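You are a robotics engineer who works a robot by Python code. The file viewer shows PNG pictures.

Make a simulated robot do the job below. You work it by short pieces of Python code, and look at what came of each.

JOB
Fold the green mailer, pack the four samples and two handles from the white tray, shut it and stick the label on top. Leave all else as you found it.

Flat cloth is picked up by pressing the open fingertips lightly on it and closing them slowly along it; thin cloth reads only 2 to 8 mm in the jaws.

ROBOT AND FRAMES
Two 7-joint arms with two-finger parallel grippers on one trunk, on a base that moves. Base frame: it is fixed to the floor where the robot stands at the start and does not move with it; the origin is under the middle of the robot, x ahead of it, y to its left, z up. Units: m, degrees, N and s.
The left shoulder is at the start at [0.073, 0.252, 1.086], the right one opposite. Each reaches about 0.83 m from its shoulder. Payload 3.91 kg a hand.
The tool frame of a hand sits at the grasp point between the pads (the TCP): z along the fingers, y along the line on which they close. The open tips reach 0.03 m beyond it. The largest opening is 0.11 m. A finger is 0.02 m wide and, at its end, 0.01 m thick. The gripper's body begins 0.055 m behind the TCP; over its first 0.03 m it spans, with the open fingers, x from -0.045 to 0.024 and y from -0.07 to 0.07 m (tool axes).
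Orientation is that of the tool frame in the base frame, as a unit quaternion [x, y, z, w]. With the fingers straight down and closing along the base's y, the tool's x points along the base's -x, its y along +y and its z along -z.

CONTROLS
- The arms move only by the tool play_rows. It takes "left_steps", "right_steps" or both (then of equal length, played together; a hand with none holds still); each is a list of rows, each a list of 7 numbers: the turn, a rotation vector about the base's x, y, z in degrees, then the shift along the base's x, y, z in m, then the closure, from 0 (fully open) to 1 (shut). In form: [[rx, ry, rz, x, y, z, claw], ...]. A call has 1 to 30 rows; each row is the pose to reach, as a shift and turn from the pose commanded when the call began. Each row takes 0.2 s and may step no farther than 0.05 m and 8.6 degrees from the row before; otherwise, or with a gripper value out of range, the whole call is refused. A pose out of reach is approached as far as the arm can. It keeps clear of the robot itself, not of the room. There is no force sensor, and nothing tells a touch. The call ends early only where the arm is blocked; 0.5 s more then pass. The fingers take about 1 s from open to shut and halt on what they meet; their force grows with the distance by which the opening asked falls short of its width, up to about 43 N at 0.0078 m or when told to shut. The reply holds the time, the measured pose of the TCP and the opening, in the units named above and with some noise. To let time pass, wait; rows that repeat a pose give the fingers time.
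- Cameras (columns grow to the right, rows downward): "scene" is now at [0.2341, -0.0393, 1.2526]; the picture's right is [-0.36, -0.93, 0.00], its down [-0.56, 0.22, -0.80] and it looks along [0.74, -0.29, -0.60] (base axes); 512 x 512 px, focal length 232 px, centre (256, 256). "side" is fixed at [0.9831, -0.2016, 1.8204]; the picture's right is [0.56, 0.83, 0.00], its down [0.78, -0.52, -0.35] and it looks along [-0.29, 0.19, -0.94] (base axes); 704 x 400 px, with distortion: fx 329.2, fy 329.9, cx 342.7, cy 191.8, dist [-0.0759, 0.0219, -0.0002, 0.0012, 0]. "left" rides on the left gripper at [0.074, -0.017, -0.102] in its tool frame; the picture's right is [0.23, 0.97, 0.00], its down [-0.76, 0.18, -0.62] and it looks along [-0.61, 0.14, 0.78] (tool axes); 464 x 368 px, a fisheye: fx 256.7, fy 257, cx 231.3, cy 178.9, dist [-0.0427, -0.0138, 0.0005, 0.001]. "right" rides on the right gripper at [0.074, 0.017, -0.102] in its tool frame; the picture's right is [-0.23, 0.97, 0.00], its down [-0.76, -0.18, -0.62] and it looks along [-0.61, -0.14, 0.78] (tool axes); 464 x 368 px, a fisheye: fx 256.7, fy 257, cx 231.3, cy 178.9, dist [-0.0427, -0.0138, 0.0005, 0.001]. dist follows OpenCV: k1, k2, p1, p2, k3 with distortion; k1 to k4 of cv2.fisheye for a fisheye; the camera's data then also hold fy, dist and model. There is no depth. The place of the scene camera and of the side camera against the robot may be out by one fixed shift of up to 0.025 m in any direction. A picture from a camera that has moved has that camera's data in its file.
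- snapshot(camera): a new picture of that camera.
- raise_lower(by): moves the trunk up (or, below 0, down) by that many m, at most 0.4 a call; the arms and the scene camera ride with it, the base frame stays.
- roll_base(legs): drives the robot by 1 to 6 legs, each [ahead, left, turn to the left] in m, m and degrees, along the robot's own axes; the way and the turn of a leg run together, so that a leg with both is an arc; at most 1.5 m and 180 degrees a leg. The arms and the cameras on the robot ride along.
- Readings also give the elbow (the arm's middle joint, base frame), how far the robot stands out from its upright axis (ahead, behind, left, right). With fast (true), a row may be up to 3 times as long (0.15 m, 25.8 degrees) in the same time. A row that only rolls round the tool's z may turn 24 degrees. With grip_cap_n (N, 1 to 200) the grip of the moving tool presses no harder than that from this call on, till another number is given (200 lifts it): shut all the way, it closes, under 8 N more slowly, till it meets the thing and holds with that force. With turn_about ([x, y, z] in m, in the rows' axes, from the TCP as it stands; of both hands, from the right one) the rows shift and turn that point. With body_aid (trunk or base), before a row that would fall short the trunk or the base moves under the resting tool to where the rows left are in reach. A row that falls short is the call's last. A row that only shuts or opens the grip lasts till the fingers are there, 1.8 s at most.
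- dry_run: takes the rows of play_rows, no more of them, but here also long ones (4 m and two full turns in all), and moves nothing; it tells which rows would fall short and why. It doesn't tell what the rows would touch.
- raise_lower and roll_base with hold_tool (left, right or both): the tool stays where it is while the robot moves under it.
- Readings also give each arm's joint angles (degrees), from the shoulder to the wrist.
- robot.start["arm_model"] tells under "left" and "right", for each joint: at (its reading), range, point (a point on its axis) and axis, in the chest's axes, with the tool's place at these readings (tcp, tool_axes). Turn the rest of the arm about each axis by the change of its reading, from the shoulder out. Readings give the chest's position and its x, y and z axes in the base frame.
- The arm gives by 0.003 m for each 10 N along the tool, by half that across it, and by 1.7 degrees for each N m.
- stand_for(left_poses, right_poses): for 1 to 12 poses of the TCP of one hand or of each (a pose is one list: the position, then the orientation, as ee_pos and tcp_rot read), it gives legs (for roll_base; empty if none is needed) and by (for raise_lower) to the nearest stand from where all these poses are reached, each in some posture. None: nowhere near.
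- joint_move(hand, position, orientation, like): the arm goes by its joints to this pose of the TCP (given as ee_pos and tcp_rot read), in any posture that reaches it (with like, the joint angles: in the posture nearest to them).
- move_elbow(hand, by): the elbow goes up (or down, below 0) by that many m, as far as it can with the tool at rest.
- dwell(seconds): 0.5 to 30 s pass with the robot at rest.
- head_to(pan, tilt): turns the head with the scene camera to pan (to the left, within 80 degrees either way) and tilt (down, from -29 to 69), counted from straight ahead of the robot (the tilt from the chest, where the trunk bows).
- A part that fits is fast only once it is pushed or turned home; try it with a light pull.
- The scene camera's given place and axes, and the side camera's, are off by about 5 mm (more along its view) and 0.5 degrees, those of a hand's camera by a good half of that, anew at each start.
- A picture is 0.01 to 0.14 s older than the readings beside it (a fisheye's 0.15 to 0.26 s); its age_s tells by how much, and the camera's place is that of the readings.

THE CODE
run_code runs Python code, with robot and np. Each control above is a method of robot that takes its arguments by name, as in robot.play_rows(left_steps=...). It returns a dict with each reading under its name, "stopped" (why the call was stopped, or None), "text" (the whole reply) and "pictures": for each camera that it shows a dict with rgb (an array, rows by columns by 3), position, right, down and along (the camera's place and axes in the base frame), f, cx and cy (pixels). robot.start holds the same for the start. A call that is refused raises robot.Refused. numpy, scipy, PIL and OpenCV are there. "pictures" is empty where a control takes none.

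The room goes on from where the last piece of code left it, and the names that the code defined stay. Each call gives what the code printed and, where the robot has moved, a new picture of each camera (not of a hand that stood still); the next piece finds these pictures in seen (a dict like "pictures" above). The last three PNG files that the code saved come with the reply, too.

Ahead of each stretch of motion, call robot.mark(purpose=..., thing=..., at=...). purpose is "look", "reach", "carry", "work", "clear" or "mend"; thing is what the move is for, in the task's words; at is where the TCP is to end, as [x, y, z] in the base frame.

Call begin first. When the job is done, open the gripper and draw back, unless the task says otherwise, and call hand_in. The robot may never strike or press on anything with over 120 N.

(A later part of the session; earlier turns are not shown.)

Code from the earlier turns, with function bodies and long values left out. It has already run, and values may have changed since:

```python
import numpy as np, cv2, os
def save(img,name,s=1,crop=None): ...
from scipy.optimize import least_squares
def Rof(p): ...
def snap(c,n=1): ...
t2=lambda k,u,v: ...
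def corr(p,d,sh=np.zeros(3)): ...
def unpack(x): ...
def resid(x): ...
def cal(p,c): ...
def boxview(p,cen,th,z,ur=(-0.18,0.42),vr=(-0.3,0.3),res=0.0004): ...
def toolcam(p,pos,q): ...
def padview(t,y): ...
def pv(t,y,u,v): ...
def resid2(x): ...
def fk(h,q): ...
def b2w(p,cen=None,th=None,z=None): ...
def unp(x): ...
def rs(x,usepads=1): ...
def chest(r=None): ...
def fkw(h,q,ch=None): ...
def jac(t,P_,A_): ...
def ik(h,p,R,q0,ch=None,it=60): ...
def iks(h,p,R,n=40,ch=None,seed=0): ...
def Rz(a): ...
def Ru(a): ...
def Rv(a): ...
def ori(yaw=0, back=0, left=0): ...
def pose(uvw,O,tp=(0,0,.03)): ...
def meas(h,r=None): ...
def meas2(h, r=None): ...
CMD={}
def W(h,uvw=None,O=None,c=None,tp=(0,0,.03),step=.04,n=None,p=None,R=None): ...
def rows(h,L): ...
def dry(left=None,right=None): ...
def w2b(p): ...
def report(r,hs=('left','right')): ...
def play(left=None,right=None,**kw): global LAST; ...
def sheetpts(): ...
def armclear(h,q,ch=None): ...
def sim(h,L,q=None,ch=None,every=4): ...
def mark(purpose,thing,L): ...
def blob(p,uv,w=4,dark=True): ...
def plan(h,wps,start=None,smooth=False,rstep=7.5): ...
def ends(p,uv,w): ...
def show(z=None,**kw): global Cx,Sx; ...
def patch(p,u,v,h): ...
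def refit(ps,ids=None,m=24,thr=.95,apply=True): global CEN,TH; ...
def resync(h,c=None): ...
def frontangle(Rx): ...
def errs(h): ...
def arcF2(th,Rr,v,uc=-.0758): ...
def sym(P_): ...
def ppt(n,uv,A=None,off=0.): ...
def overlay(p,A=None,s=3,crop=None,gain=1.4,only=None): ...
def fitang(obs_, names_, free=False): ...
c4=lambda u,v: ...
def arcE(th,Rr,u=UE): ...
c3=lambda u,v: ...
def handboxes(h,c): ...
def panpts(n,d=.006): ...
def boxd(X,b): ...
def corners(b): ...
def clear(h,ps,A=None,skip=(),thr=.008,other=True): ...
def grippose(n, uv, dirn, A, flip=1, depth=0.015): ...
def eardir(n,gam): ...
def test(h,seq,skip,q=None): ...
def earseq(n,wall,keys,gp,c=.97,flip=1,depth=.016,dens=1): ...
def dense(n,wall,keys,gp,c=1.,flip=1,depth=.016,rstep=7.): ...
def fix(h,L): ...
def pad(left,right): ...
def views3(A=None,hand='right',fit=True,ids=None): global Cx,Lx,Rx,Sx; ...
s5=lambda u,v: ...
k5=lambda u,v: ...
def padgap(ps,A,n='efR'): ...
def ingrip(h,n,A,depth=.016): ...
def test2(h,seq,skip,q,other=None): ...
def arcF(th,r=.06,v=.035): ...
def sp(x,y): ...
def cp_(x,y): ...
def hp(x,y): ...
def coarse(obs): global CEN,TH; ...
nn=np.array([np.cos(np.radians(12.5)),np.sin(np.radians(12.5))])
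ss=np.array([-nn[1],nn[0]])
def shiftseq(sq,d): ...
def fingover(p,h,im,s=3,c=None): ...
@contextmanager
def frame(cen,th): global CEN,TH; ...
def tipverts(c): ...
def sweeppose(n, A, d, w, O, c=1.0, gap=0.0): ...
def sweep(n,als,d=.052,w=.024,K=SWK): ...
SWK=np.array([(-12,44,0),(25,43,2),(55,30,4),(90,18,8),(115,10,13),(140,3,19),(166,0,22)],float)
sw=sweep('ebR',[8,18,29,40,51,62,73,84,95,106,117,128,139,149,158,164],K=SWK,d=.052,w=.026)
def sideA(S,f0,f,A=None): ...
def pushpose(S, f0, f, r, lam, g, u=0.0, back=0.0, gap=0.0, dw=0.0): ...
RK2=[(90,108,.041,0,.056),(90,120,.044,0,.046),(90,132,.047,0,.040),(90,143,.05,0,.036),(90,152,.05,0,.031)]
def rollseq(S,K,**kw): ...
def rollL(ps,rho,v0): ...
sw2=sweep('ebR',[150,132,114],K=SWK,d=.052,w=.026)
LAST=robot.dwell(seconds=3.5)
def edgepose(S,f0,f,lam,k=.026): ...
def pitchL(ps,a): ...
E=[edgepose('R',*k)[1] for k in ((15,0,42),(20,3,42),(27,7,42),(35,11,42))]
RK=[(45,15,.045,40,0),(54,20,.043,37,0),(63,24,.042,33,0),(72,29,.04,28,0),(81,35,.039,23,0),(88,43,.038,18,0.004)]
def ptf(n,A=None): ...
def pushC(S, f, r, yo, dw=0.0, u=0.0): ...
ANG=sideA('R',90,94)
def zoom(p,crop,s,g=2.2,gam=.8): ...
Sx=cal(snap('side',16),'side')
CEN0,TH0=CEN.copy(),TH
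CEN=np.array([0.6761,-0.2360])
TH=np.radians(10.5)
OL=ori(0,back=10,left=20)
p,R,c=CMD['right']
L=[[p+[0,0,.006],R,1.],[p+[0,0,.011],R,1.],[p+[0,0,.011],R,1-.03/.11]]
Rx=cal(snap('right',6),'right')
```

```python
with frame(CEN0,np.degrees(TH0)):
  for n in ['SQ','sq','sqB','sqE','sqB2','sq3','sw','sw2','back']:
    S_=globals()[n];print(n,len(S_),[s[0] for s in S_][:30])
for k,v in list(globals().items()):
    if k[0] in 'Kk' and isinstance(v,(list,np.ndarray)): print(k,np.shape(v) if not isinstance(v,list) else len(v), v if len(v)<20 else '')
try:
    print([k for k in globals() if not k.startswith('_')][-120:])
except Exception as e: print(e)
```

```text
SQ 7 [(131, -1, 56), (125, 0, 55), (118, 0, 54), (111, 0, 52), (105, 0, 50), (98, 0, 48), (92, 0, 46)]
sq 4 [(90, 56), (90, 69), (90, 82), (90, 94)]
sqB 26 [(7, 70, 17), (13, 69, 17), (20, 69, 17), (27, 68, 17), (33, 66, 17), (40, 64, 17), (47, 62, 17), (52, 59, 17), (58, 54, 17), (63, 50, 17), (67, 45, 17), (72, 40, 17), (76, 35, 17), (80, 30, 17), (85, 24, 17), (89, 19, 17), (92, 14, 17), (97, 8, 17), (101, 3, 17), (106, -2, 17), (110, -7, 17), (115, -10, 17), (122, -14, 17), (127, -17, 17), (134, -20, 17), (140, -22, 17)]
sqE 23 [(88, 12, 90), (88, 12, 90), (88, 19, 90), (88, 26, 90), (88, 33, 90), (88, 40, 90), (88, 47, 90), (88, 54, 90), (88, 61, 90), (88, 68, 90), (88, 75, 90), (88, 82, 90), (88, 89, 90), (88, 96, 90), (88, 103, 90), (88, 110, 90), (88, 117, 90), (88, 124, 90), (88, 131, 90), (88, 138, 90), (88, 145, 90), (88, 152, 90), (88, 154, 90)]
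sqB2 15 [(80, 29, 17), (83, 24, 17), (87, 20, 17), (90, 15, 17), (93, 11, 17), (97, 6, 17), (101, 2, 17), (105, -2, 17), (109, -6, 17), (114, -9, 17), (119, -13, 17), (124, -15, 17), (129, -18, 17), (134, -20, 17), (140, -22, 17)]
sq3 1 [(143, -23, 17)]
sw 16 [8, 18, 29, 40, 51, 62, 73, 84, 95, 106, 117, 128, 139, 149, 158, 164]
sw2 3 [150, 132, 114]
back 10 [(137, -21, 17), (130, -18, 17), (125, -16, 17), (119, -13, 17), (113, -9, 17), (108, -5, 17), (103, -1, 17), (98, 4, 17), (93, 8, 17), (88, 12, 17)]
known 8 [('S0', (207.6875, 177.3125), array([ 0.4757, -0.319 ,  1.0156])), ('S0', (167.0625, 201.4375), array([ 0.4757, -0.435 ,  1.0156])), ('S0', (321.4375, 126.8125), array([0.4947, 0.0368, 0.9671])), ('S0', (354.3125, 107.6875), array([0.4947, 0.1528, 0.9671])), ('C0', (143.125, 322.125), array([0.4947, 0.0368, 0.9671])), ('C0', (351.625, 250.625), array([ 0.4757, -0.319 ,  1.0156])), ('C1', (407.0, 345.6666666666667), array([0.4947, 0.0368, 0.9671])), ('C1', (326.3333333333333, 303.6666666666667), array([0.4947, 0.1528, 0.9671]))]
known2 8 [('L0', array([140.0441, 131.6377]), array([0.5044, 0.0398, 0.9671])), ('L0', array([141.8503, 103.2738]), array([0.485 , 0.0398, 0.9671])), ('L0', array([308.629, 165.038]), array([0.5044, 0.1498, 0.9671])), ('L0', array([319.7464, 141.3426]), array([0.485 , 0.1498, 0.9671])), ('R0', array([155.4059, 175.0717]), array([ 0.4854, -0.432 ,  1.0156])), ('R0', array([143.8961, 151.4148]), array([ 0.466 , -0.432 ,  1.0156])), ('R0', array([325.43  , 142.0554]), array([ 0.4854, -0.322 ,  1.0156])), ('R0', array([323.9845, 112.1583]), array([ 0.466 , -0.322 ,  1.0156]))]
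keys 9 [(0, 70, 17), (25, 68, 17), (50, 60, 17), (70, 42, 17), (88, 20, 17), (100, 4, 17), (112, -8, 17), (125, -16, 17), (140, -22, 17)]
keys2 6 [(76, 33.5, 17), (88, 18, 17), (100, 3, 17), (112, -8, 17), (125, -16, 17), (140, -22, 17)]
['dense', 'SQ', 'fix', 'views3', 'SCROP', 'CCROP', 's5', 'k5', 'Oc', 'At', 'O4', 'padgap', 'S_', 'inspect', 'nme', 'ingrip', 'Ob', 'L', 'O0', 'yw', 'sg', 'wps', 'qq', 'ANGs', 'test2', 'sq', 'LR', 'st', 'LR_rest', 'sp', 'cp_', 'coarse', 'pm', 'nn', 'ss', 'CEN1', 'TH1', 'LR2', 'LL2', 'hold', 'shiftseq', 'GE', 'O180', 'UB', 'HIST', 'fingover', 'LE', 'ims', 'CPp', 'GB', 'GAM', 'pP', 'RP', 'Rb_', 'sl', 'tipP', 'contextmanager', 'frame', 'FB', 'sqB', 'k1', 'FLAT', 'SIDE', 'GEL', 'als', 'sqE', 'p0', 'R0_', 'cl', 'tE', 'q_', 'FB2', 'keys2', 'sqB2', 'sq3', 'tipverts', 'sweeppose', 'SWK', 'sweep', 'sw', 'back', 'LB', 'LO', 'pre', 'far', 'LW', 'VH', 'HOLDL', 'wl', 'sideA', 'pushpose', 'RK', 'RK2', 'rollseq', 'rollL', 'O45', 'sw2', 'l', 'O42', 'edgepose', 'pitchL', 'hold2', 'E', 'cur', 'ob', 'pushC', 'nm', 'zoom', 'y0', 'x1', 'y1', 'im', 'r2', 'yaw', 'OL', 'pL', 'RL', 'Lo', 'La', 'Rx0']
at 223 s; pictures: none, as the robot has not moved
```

```python
print(RK);print(RK2);print(E if len(str(E))<1500 else str(E)[:1500])
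with frame(CEN0,np.degrees(TH0)):
    for s in sw+sw2: print(s[0],w2b(s[2][0]+s[2][1]@[0,0,.03]).round(3),s[1]['back'])
```

```text
[(45, 15, 0.045, 40, 0), (54, 20, 0.043, 37, 0), (63, 24, 0.042, 33, 0), (72, 29, 0.04, 28, 0), (81, 35, 0.039, 23, 0), (88, 43, 0.038, 18, 0.004)]
[(90, 108, 0.041, 0, 0.056), (90, 120, 0.044, 0, 0.046), (90, 132, 0.047, 0, 0.04), (90, 143, 0.05, 0, 0.036), (90, 152, 0.05, 0, 0.031)]
[[array([ 0.7153, -0.5213,  0.8753]), array([[-0.9893, -0.1087, -0.0978],
       [-0.1462,  0.7352,  0.6619],
       [ 0.    ,  0.6691, -0.7431]]), 1.0], [array([ 0.7146, -0.5161,  0.8915]), array([[-0.9893, -0.1087, -0.0978],
       [-0.1462,  0.7352,  0.6619],
       [ 0.    ,  0.6691, -0.7431]]), 1.0], [array([ 0.7131, -0.506 ,  0.9126]), array([[-0.9893, -0.1087, -0.0978],
       [-0.1462,  0.7352,  0.6619],
       [ 0.    ,  0.6691, -0.7431]]), 1.0], [array([ 0.7108, -0.491 ,  0.9337]), array([[-0.9893, -0.1087, -0.0978],
       [-0.1462,  0.7352,  0.6619],
       [ 0.    ,  0.6691, -0.7431]]), 1.0]]
8 [ 0.088 -0.172  0.025] 80
18 [ 0.079 -0.173  0.026] 80
29 [ 0.07  -0.171  0.028] 80
40 [ 0.06  -0.168  0.03 ] 80
51 [ 0.051 -0.163  0.031] 80
62 [ 0.043 -0.155  0.033] 80
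73 [ 0.037 -0.146  0.034] 80
84 [ 0.032 -0.135  0.034] 80
95 [ 0.03  -0.125  0.035] 80
106 [ 0.03  -0.116  0.035] 80
117 [ 0.031 -0.107  0.035] 80
128 [ 0.034 -0.098  0.034] 80
139 [ 0.039 -0.089  0.033] 80
149 [ 0.045 -0.081  0.032] 80
158 [ 0.052 -0.075  0.031] 80
164 [ 0.057 -0.072  0.03 ] 80
150 [ 0.046 -0.08   0.032] 79.5
132 [ 0.036 -0.094  0.034] 79.5
114 [ 0.031 -0.109  0.035] 79.5
at 223 s; pictures: none, as the robot has not moved
```

```python
with frame(CEN0,np.degrees(TH0)):
    for ps in E:
        s=least_squares(lambda x:(edgepose('R',x[0],x[1],42)[1][0]-ps[0])*1e3,[20,5]);print(s.x.round(1),s.fun.round(1))
ANG.update(back=85,lid=0,tuck=0,ebR=90,efR=90,front=88.5)
vh=np.array([-np.sin(TH),np.cos(TH)]);CENa=CEN.copy();THa=np.degrees(TH)
for D in (0.14,0.17):
  with frame(CENa-D*vh,THa):
    print('D',D,CEN,CEN@ss[:2])
    rp=[CMD['right'][0]-D*np.r_[vh,0],CMD['right'][1],1.]
    swL=sweep('ebL',[-8,8,29,51,73,95,117,139,158,164])
    q=np.array(LAST['left_joint angles'],float)
    L=plan('left',[W('left',(0.14,0.21,0.27),OL),W('left',(0.13,0.20,0.10),ori(0,left=44))])
    q=sim('left',L,q,every=0)
    for a,A,ps in swL:
        q,e=ik('left',ps[0],ps[1],q);print(a,w2b(ps[0]+ps[1]@[0,0,.03]).round(3),q.round(0),'%.4f'%e,'sheet %.3f'%armclear('left',q),clear('left',ps,A,skip=('ebL',),other=rp))
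    A0=dict(ANG);A0['ebL']=92
    for lab,ps in [('pre',[*pose((0,.30,.012),ori(0,left=42)),1.]),('e',edgepose('L',12,3,42,k=.021)[1]),('e',edgepose('L',38,12,42,k=.021)[1])]:
        q,e=ik('left',ps[0],ps[1],q);print(lab,w2b(ps[0]+ps[1]@[0,0,.03]).round(3),q.round(0),'%.4f'%e,'sheet %.3f'%armclear('left',q),fkw('left',q)[2][3].round(2))
    qr,e=ik('right',rp[0],rp[1],LAST['right_joint angles']);print(qr.round(0),e,fkw('right',qr)[2][3].round(2))
```

```text
[14.   2.1] [-0.  0. -0.]
[20.  3.] [-0.  0.  0.]
[27.  7.] [-0.  0. -0.]
[35. 11.] [ 0. -0. -0.]
D 0.14 [ 0.7016 -0.3737] -0.516655396446529
left max err 0.0001 min sheet clearance 0.032
-8 [0.1   0.169 0.022] [  64.   37.  -72.   81.  -81.   56. -152.] 0.0000 sheet 0.045 {}
8 [0.085 0.172 0.023] [  64.   39.  -73.   85.  -83.   55. -149.] 0.0000 sheet 0.045 {}
29 [0.067 0.171 0.025] [  64.   42.  -75.   92.  -88.   54. -142.] 0.0000 sheet 0.051 {'rail/dustL': 5, 'body/dustL': 8}
51 [0.048 0.162 0.027] [  66.   43.  -78.  100.  -97.   52. -130.] 0.0001 sheet 0.066 {}
73 [0.034 0.146 0.028] [  69.   41.  -82.  106. -111.   56. -114.] 0.0002 sheet 0.080 {}
95 [0.028 0.124 0.029] [  71.   35.  -86.  109. -124.   64. -101.] 0.0000 sheet 0.086 {}
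117 [0.028 0.106 0.028] [  72.   29.  -90.  111. -137.   73.  -91.] 0.0000 sheet 0.082 {}
139 [0.036 0.088 0.028] [  73.   21.  -93.  108. -145.   81.  -86.] 0.0001 sheet 0.092 {}
158 [0.049 0.075 0.027] [  74.   17.  -94.  103. -146.   84.  -87.] 0.0000 sheet 0.107 {}
164 [0.055 0.072 0.026] [  75.   15.  -95.  102. -146.   84.  -88.] 0.0002 sheet 0.112 {}
pre [0.    0.3   0.012] [  68.   64.  -89.   99.  -64.   45. -167.] 0.0000 sheet -0.009 [0.37 0.18 1.15]
e [-0.     0.262  0.013] [  69.   60.  -90.  102.  -69.   42. -159.] 0.0000 sheet 0.020 [0.39 0.17 1.15]
e [-0.     0.224  0.082] [  78.   60.  -91.  111.  -74.   45. -144.] 0.0000 sheet 0.059 [0.4  0.17 1.17]
[ 111.   32. -134.  111.  -95.   51. -103.] 1.779322066242387e-05 [ 0.67 -0.73  1.28]
D 0.17 [ 0.7071 -0.4032] -0.546637121257102
left max err 0.0001 min sheet clearance 0.047
-8 [0.1   0.169 0.022] [  65.   34.  -72.   80.  -83.   55. -149.] 0.0000 sheet 0.056 {}
8 [0.085 0.172 0.023] [  65.   36.  -73.   85.  -85.   55. -145.] 0.0000 sheet 0.056 {}
29 [0.067 0.171 0.025] [  65.   38.  -75.   91.  -91.   53. -138.] 0.0000 sheet 0.061 {'rail/dustL': 5, 'body/dustL': 8}
51 [0.048 0.162 0.027] [  66.   39.  -79.   99. -100.   52. -126.] 0.0001 sheet 0.071 {}
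73 [0.034 0.146 0.028] [  69.   36.  -83.  105. -114.   56. -111.] 0.0002 sheet 0.081 {}
95 [0.028 0.124 0.029] [  72.   30.  -86.  107. -125.   65.  -98.] 0.0000 sheet 0.082 {}
117 [0.028 0.106 0.028] [  73.   23.  -90.  108. -137.   74.  -89.] 0.0000 sheet 0.087 {}
139 [0.036 0.088 0.028] [  74.   16.  -94.  105. -145.   82.  -85.] 0.0001 sheet 0.109 {}
158 [0.049 0.075 0.027] [  75.   11.  -95.   99. -145.   84.  -86.] 0.0000 sheet 0.129 {}
164 [0.055 0.072 0.026] [  76.   10.  -95.   97. -145.   85.  -87.] 0.0002 sheet 0.135 {}
pre [0.    0.3   0.012] [  69.   61.  -90.  101.  -68.   43. -161.] 0.0000 sheet 0.014 [0.38 0.17 1.15]
e [-0.     0.262  0.013] [  70.   57.  -92.  103.  -73.   40. -153.] 0.0000 sheet 0.035 [0.4  0.16 1.14]
e [-0.     0.224  0.082] [  79.   56.  -92.  111.  -78.   43. -138.] 0.0000 sheet 0.072 [0.42 0.16 1.17]
[ 112.   36. -136.  111.  -96.   50. -107.] 6.985170420950639e-05 [ 0.66 -0.75  1.28]
at 223 s; pictures: none, as the robot has not moved
```

```python
pR0=CMD['right'][0].copy();offR=w2b(pR0)
def newframe(ds,dn,dth):
    th=np.radians(THa+dth);p=pR0[:2]+ds*ss[:2]+dn*nn[:2];return p-Rz(THa+dth)[:2,:2]@offR[:2],THa+dth
for ds,dn,dth in [(-.16,0,8),(-.16,0,14),(-.16,-.03,8),(-.14,0,14),(-.18,0,8)]:
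  F=newframe(ds,dn,dth)
  with frame(*F):
    rp=[*pose(offR-[0,0,.03],ori(0)),1.]
    swL=sweep('ebL',[-8,8,29,51,73,95,117,139,158,164])
    q=np.array(LAST['left_joint angles'],float);mn=[]
    L=plan('left',[W('left',(0.14,0.21,0.27),OL),W('left',(0.13,0.20,0.10),ori(0,left=44))])
    for p,R,c in L: q,e=ik('left',p,R,q);mn.append(armclear('left',q))
    for a,A,ps in swL: q,e=ik('left',ps[0],ps[1],q);mn.append(armclear('left',q))
    print((ds,dn,dth),'sweep min %.3f'%min(mn),q.round(0),'flap corner n',(b2w((-.076,.277,0))[:2]@nn[:2]).round(3))
    for lab,ps in [('up',[*pose((0.03,.15,.03),ori(0,left=18,back=8)),1.]),('pre',[*pose((0,.295,.012),ori(0,left=42)),1.]),('e',edgepose('L',14,2,42,k=.021)[1])]:
        q,e=ik('left',ps[0],ps[1],q);print('  ',lab,q.round(0),'%.4f'%e,'sheet %.3f'%armclear('left',q),fkw('left',q)[2][3].round(2))
    qr,e=ik('right',rp[0],rp[1],LAST['right_joint angles']);print('   R',qr.round(0),fkw('right',qr)[2][3].round(2))
```

```text
(-0.16, 0, 8) sweep min 0.046 [  73.   11.  -94.  101. -147.   92.  -78.] flap corner n 0.488
   up [  69.   36.  -84.  115. -126.   70.  -91.] 0.0002 sheet 0.088 [0.49 0.08 1.1 ]
   pre [  59.   69.  -85.  115.  -83.   34. -144.] 0.0000 sheet 0.046 [0.33 0.19 1.15]
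   e [  61.   65.  -86.  116.  -91.   34. -134.] 0.0001 sheet 0.066 [0.35 0.18 1.14]
   R [ 112.   34. -135.  110.  -95.   50. -115.] [ 0.67 -0.74  1.28]
(-0.16, 0, 14) sweep min 0.063 [  71.   10.  -93.  103. -148.   98.  -72.] flap corner n 0.448
   up [  65.   36.  -83.  120. -132.   75.  -81.] 0.0001 sheet 0.090 [0.47 0.08 1.08]
   pre [  55.   73.  -87.  125. -103.   27. -124.] 0.0001 sheet 0.086 [0.3  0.19 1.16]
   e [  55.   68.  -86.  126. -111.   30. -113.] 0.0000 sheet 0.101 [0.33 0.19 1.14]
   R [ 112.   34. -136.  110.  -95.   50. -121.] [ 0.67 -0.74  1.28]
(-0.16, -0.03, 8) sweep min 0.055 [  71.   11.  -94.  106. -149.   96.  -76.] flap corner n 0.458
   up [  66.   37.  -84.  120. -130.   73.  -87.] 0.0002 sheet 0.091 [0.47 0.09 1.09]
   pre [  57.   72.  -86.  120.  -88.   31. -141.] 0.0000 sheet 0.063 [0.31 0.19 1.16]
   e [  59.   67.  -87.  122.  -97.   32. -130.] 0.0001 sheet 0.082 [0.34 0.19 1.14]
   R [ 113.   35. -138.  116.  -99.   49. -109.] [ 0.67 -0.75  1.29]
(-0.14, 0, 14) sweep min 0.054 [  70.   13.  -93.  106. -149.   98.  -73.] flap corner n 0.448
   up [  65.   40.  -83.  122. -132.   74.  -82.] 0.0002 sheet 0.097 [0.46 0.1  1.09]
   pre [  55.   76.  -87.  124.  -95.   26. -132.] 0.0001 sheet 0.073 [0.29 0.2  1.17]
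   e [  56.   71.  -87.  125. -105.   28. -120.] 0.0001 sheet 0.092 [0.32 0.19 1.15]
   R [ 111.   31. -134.  110.  -94.   51. -118.] [ 0.67 -0.72  1.28]
(-0.18, 0, 8) sweep min 0.053 [  74.    7.  -95.   98. -146.   92.  -78.] flap corner n 0.488
   up [  69.   32.  -85.  113. -127.   71.  -89.] 0.0001 sheet 0.083 [0.5  0.07 1.1 ]
   pre [  59.   66.  -85.  116.  -88.   34. -138.] 0.0000 sheet 0.058 [0.34 0.18 1.14]
   e [  61.   62.  -86.  117.  -96.   35. -129.] 0.0000 sheet 0.075 [0.36 0.17 1.13]
   R [ 113.   37. -137.  110.  -95.   50. -118.] [ 0.66 -0.76  1.28]
at 223 s; pictures: none, as the robot has not moved
```

```python
FN=newframe(-.17,0,12)
pR,RR,_=CMD['right']
N=9;sm=lambda t:t*t*(3-2*t)
fr=[newframe(-.17*sm(k/N),0,12*sm(k/N)) for k in range(1,N+1)]
LR=[]
for f_ in fr:
    with frame(*f_): LR.append([*pose(offR-[0,0,.03],ori(0)),1.])
pL,RL,_=CMD['left']
L0=plan('left',[W('left',(0.135,0.055,0.272),OL,n=2)])
with frame(*FN):
    st=sweep('ebL',[-20])[0][2]
    LL=plan('left',[W('left',(0.17,0.21,0.22),ori(0,back=5,left=32),n=5),W('left',(0.135,0.195,0.08),ori(0,left=44),n=5),W('left',p=st[0],R=st[1],n=3)],start=L0[-1],smooth=1)
for i,ps in enumerate(LL):
    with frame(*fr[min(i,N-1)]): print(i,w2b(ps[0]+ps[1]@[0,0,.03]).round(3),clear('left',ps,thr=.02,other=LR[min(i,N-1)]))
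q=sim('left',L0+LL,every=5);sim('right',LR,every=0)
print(np.abs(LR[0][0]-pR).round(4))
```

```text
0 [0.13  0.063 0.262] {'tip+1/tuck': 10, 'fing+1/tuck': 7, 'tip-1/tuck': 10, 'fing-1/tuck': 8}
1 [0.127 0.079 0.251] {'tip+1/tuck': 8, 'fing+1/tuck': 5, 'tip-1/tuck': 8, 'fing-1/tuck': 5}
2 [0.127 0.101 0.241] {'tip+1/lid': 19, 'tip+1/tuck': 11, 'fing+1/tuck': 11, 'tip-1/tuck': 10, 'fing-1/tuck': 7}
3 [0.129 0.127 0.23 ] {}
4 [0.134 0.152 0.216] {}
5 [0.14  0.172 0.192] {}
6 [0.144 0.187 0.164] {}
7 [0.146 0.196 0.136] {}
8 [0.142 0.198 0.108] {}
9 [0.135 0.193 0.082] {}
10 [0.127 0.184 0.06 ] {}
11 [0.12  0.173 0.041] {'rail/dustL': 10, 'body/dustL': 18}
12 [0.112 0.163 0.021] {'tip+1/ebL': 15, 'fing+1/ebL': 13, 'tip-1/ebL': 15, 'fing-1/ebL': 13, 'rail/dustL': 5, 'body/dustL': 9}
  left 4 [  90.   44.  -71.  101.  -90.   75. -116.] err 0.0000 elbow [0.49 0.13 1.21] sheet 0.11
  left 9 [  73.   50.  -71.  105.  -91.   56. -120.] err 0.0000 elbow [0.44 0.14 1.15] sheet 0.07
  left 14 [  62.   43.  -76.   99.  -97.   43. -124.] err 0.0000 elbow [0.44 0.11 1.09] sheet 0.06
left max err 0.0001 min sheet clearance 0.055
right max err 0.0001 min sheet clearance 0.430
[0.0013 0.0057 0.    ]
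at 223 s; pictures: none, as the robot has not moved
```

```python
L0=plan('left',[W('left',(0.15,0.06,0.272),OL,n=3)])
SWL=SWK.copy();SWL[0,1]=47;SWL[1,1]=46;SWL[2,1]=32
with frame(*FN):
    st=sweep('ebL',[-17],d=.055,K=SWL)[0][2]
    LL=plan('left',[W('left',(0.185,0.21,0.22),ori(0,back=5,left=32),n=5),W('left',(0.135,0.20,0.08),ori(0,left=46),n=5),W('left',p=st[0],R=st[1],n=3)],start=L0[-1],smooth=1)
    print(clear('left',LL[-1],thr=.02,other=None))
mark('carry','mailer, to make room for folding its left side',LR)
play(left=L0,right=[[pR,RR,.85],[pR,RR,1.],[pR,RR,1.]],grip_cap_n=200)
print(LAST['right_grip_width'])
CEN=np.array(FN[0]);TH=np.radians(FN[1])
play(left=LL,right=LR)
errs('left');errs('right')
views3(ANG,'left',fit=False)
```

```text
{'tip+1/ebL': 12, 'fing+1/ebL': 12, 'tip-1/ebL': 12, 'fing-1/ebL': 11, 'rail/dustL': 17}
t 224.3 stopped None {"left joints allow a turn about the tool's z of": [40.0, -290.0], "right joints allow a turn about the tool's z of": [260.0, -70.0]}
left tip(box) [0.1474 0.0591 0.273 ] err mm [-2.7 -0.9  1. ] deg [ 0.  -0.1  0.2] grip 0.0 q [  96   36  -72   90  -90   84 -124] elbow [0.52 0.1  1.23]
right tip(box) [-0.0083 -0.1197  0.0234] err mm [-0.9 -0.7 -1.1] deg [-0.  -0.1  0.2] grip 0.0088 q [ 106   11 -126  101  -91   54  -93] elbow [ 0.69 -0.61  1.26]
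0.0088
t 227.4 stopped None {"left joints allow a turn about the tool's z of": [40.0, -300.0], "right joints allow a turn about the tool's z of": [300.0, -50.0]}
left tip(box) [0.1082 0.1674 0.0202] err mm [-2.   0.4 -1.2] deg [-0.5  0.2 -0. ] grip 0.0 q [  58   45  -73   99  -92   39 -132] elbow [0.42 0.12 1.08]
right tip(box) [-0.0069 -0.1206  0.025 ] err mm [ 0.5 -1.7  0.5] deg [ 0.2 -0.2 -0.1] grip 0.0088 q [ 105   41 -125  110  -99   58 -122] elbow [ 0.66 -0.77  1.25]
left err mm [[-2.0, 0.4, -1.2], [-1.1, -1.3, 1.2], [-1.1, -0.2, 0.2]] [-1.4 -0.4  0.1] deg [[-0.5, 0.2, -0.0], [-0.3, 0.0, 0.0], [-0.3, 0.0, -0.0]]
right err mm [[0.5, -1.7, 0.5], [1.4, -1.2, 1.2], [0.4, -0.8, -0.2]] [ 0.8 -1.2  0.5] deg [[0.2, -0.2, -0.1], [-0.1, -0.1, -0.1], [0.1, -0.2, -0.0]]
at 227 s; pictures: scene, right, left, side, a.png, b.png, c.png
```

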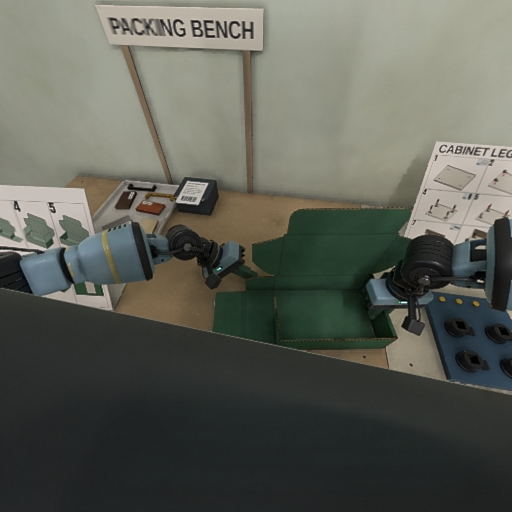

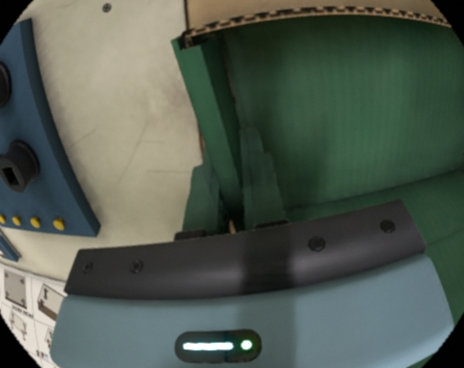

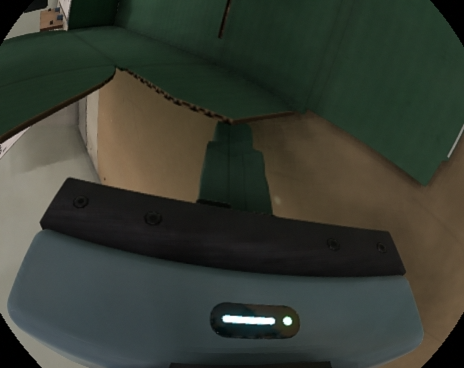

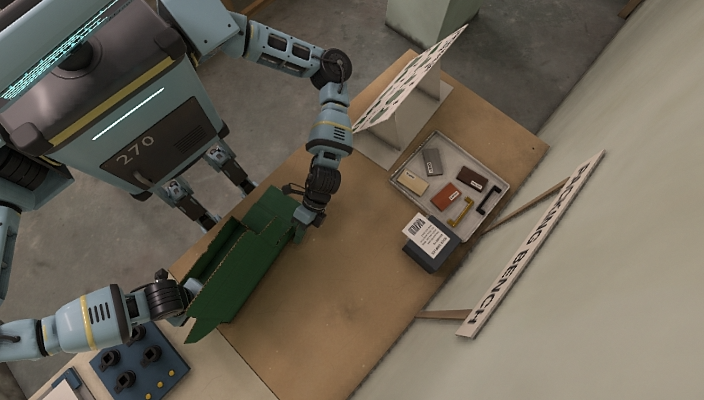

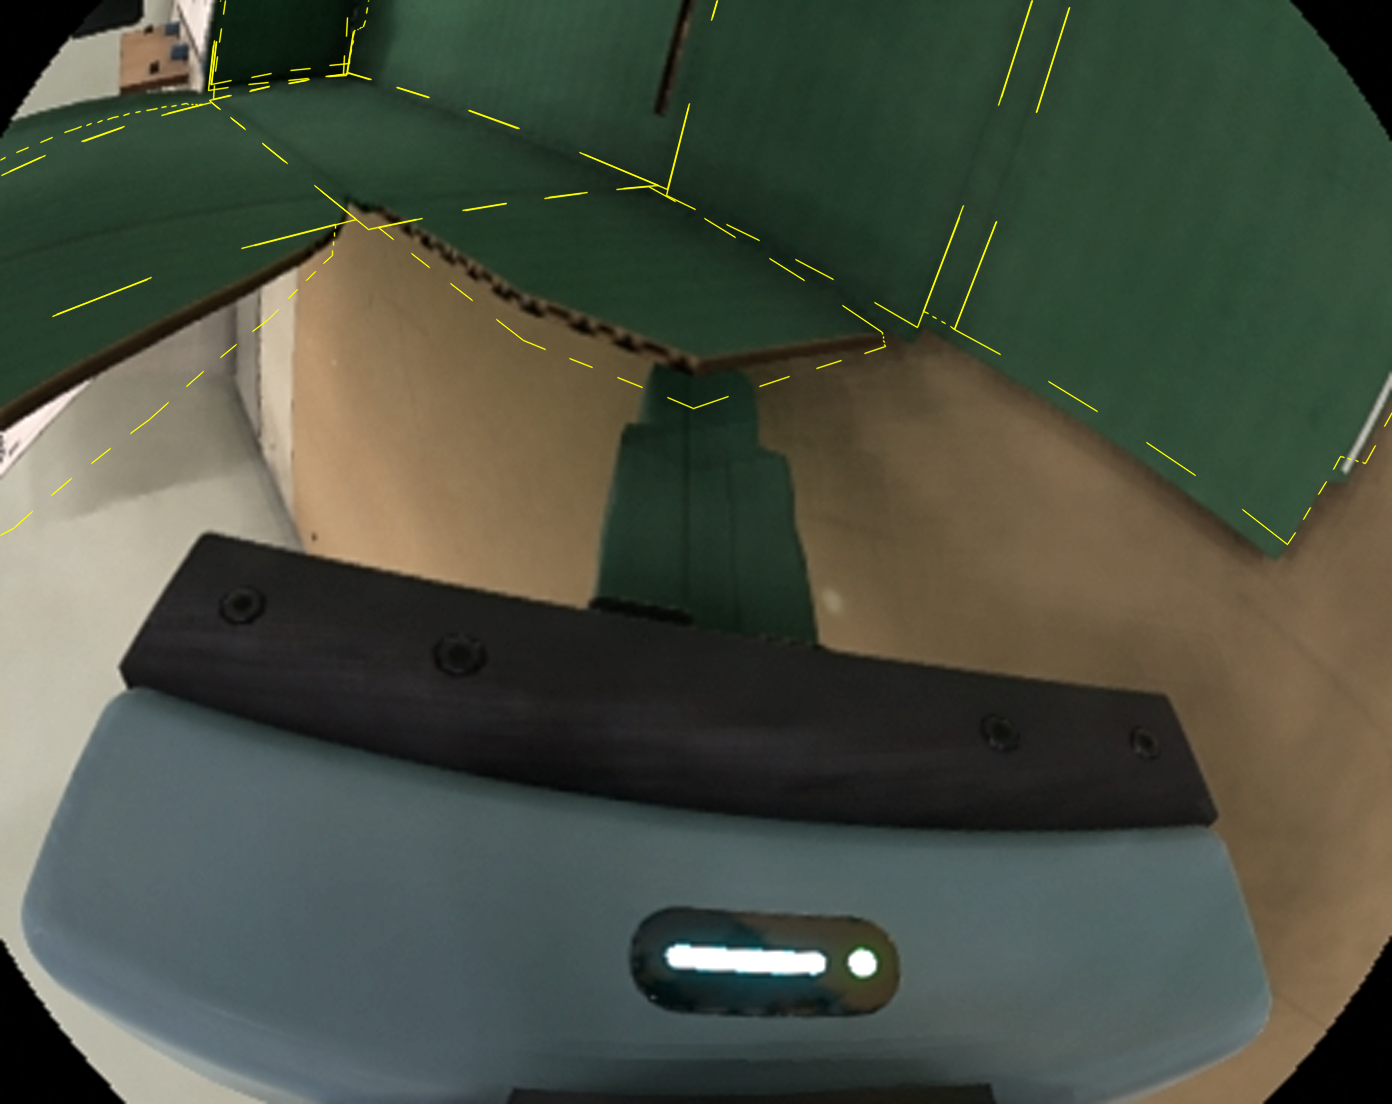

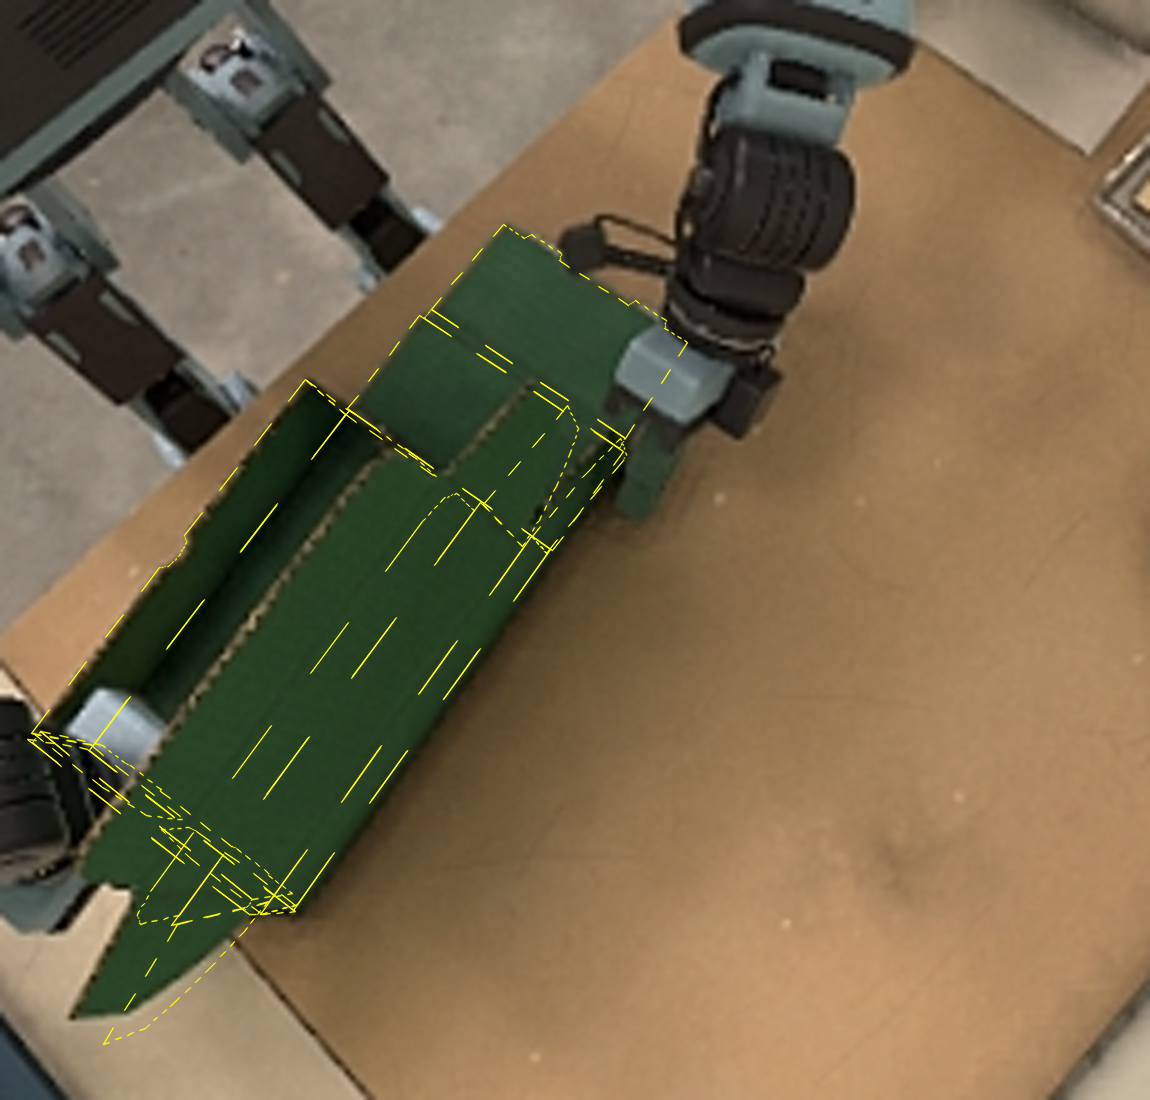

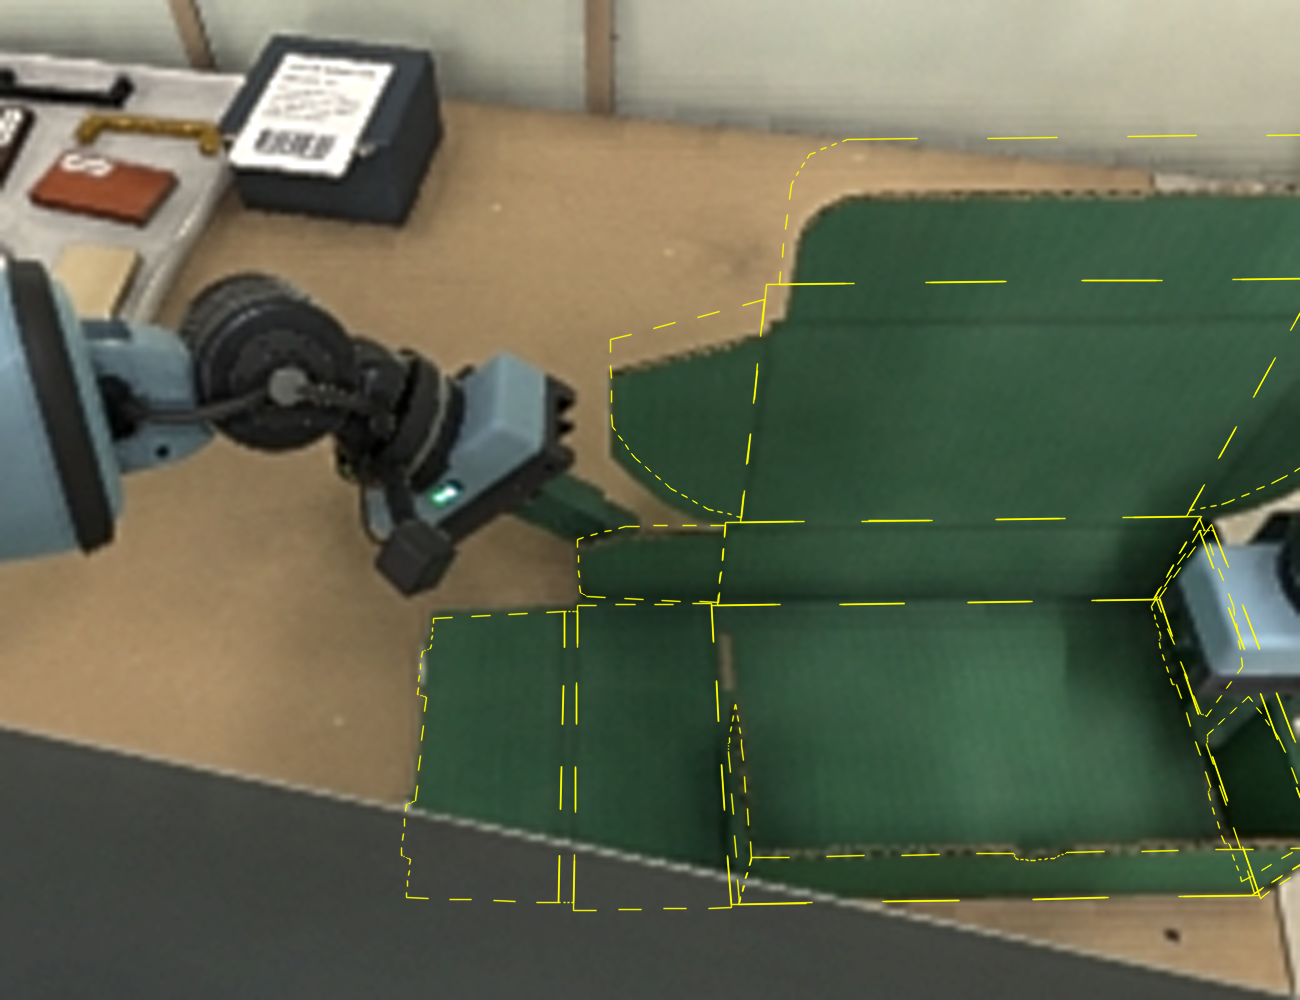

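```python
ANG.update(back=89,lid=2,tuck=0.5)
SCROP=(150,160,380,380);CCROP=(190,190,450,390)
save(overlay(Sx,s=5,crop=SCROP),'b.png')
swL=sweep('ebL',[-4,8,18,29,40,51,62,73,84,95,106,117,128,139,149,158,164],d=.054,K=SWL)
q=np.array(LAST['left_joint angles'],float)
for a,A,ps in swL:
    q,e=ik('left',ps[0],ps[1],q);print(a,w2b(ps[0]+ps[1]@[0,0,.03]).round(3),q.round(0),'%.4f'%e,'sheet %.3f'%armclear('left',q),clear('left',ps,A,skip=('ebL',),thr=.012))
dry([s[2] for s in swL],None)
```

```text
-4 [0.095 0.172 0.024] [  57.   47.  -74.  103.  -95.   38. -127.] 0.0000 sheet 0.063 {}
8 [0.083 0.174 0.024] [  57.   48.  -75.  106.  -99.   37. -123.] 0.0000 sheet 0.068 {}
18 [0.074 0.174 0.024] [  56.   49.  -75.  108. -103.   37. -120.] 0.0000 sheet 0.074 {}
29 [0.064 0.173 0.024] [  56.   49.  -76.  111. -109.   39. -113.] 0.0000 sheet 0.081 {}
40 [0.054 0.169 0.024] [  58.   47.  -77.  114. -117.   45. -104.] 0.0001 sheet 0.089 {'rail/dustL': 7, 'body/dustL': 8}
51 [0.045 0.164 0.025] [  59.   45.  -78.  116. -122.   52.  -97.] 0.0001 sheet 0.094 {'body/dustL': 11}
62 [0.037 0.156 0.025] [  61.   41.  -79.  117. -127.   59.  -92.] 0.0000 sheet 0.096 {}
73 [0.03  0.147 0.025] [  62.   37.  -80.  117. -130.   66.  -88.] 0.0000 sheet 0.092 {'cube/dustL': 8}
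84 [0.026 0.136 0.025] [  64.   33.  -82.  117. -132.   73.  -84.] 0.0000 sheet 0.084 {'cube/dustL': 12}
95 [0.024 0.124 0.025] [  65.   28.  -83.  115. -133.   78.  -82.] 0.0000 sheet 0.081 {'fing-1/efL': 12}
106 [0.023 0.116 0.025] [  66.   25.  -85.  113. -135.   83.  -79.] 0.0000 sheet 0.084 {'tip+1/efL': 11, 'fing+1/efL': 10, 'tip-1/efL': 11, 'fing-1/efL': 10}
117 [0.024 0.106 0.025] [  68.   21.  -86.  111. -137.   87.  -78.] 0.0000 sheet 0.093 {'tip+1/efL': 11, 'fing+1/efL': 9, 'fing-1/efL': 11}
128 [0.027 0.097 0.025] [  69.   17.  -88.  109. -138.   90.  -77.] 0.0000 sheet 0.104 {'fing+1/efL': 10}
139 [0.032 0.087 0.025] [  70.   13.  -89.  105. -140.   93.  -76.] 0.0000 sheet 0.118 {}
149 [0.039 0.08  0.025] [  70.   11.  -90.  103. -140.   94.  -77.] 0.0000 sheet 0.127 {}
158 [0.046 0.074 0.025] [  71.   10.  -90.  100. -140.   94.  -78.] 0.0000 sheet 0.135 {}
164 [0.052 0.071 0.024] [  71.    9.  -90.   99. -141.   94.  -78.] 0.0001 sheet 0.139 {}
dry 17 rows: every row is in reach
at 227 s; pictures: scene, side, b.png
```

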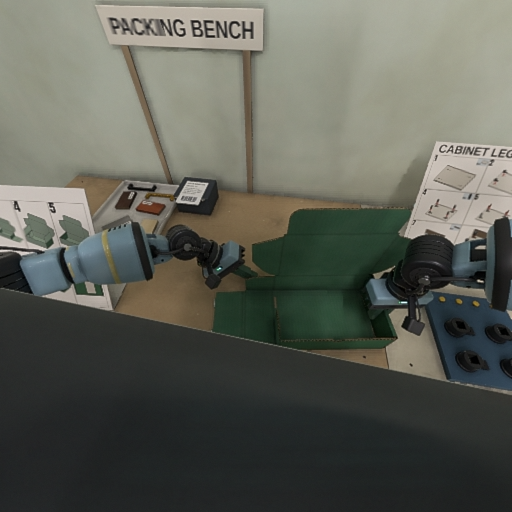

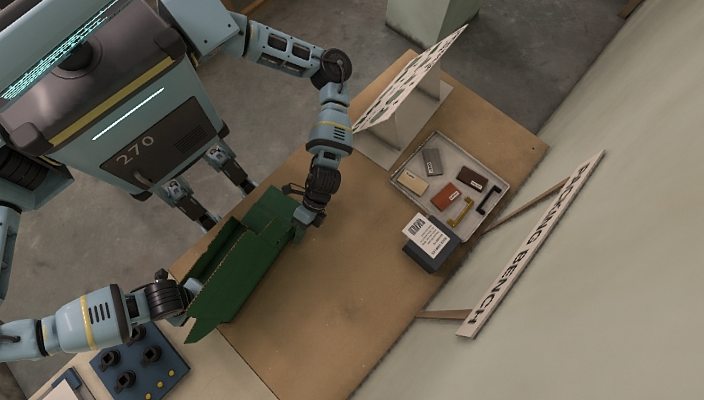

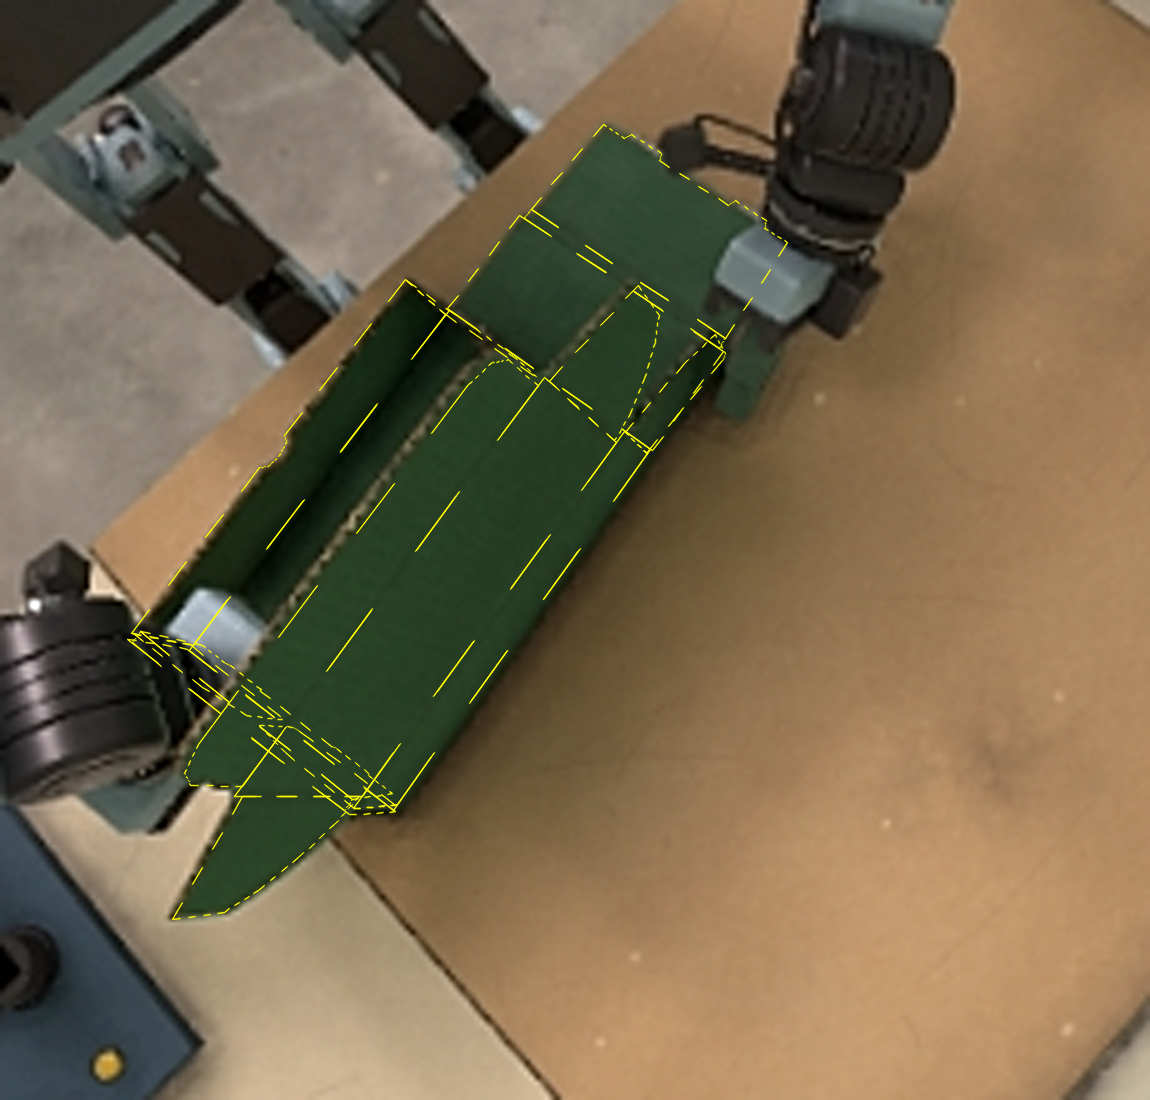

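```python
L=[s[2] for s in swL]
HR=list(CMD['right']);HRd=[HR[0]-[0,0,.004],HR[1],1.]
mark('work','back left ear of the mailer',L)
play(left=L,right=[HRd])
LAST=robot.dwell(seconds=3.5)
errs('left');errs('right')
views3(swL[-1][1],'left',fit=False)
```

```text
t 231.1 stopped None {"left joints allow a turn about the tool's z of": [120.0, -270.0], "right joints allow a turn about the tool's z of": [300.0, -50.0]}
left tip(box) [0.0501 0.0697 0.0244] err mm [-1.5 -0.8 -0.1] deg [-0.3 -0.1  0.2] grip 0.0 q [  71    9  -90   99 -141   95  -78] elbow [ 0.56 -0.05  1.08]
right tip(box) [-0.0059 -0.1197  0.0242] err mm [ 1.5 -0.7  3.7] deg [-0.1 -0.3 -0.1] grip 0.0088 q [ 104   41 -125  110 -100   58 -121] elbow [ 0.66 -0.77  1.25]
left err mm [[-1.6, -0.4, -0.2], [-2.3, -2.2, 0.0], [-2.8, -1.3, 0.2]] [-2.2 -1.3 -0. ] deg [[-0.4, -0.2, 0.2], [-0.3, -0.1, 0.1], [-0.4, -0.0, 0.1]]
right err mm [[1.4, -0.3, 3.7], [3.1, -0.3, 4.4], [0.9, 0.2, 3.9]] [ 1.8 -0.2  4. ] deg [[-0.1, -0.3, -0.1], [-0.1, -0.4, -0.2], [0.0, -0.4, -0.0]]
at 235 s; pictures: scene, left, side, a.png, b.png, c.png
```

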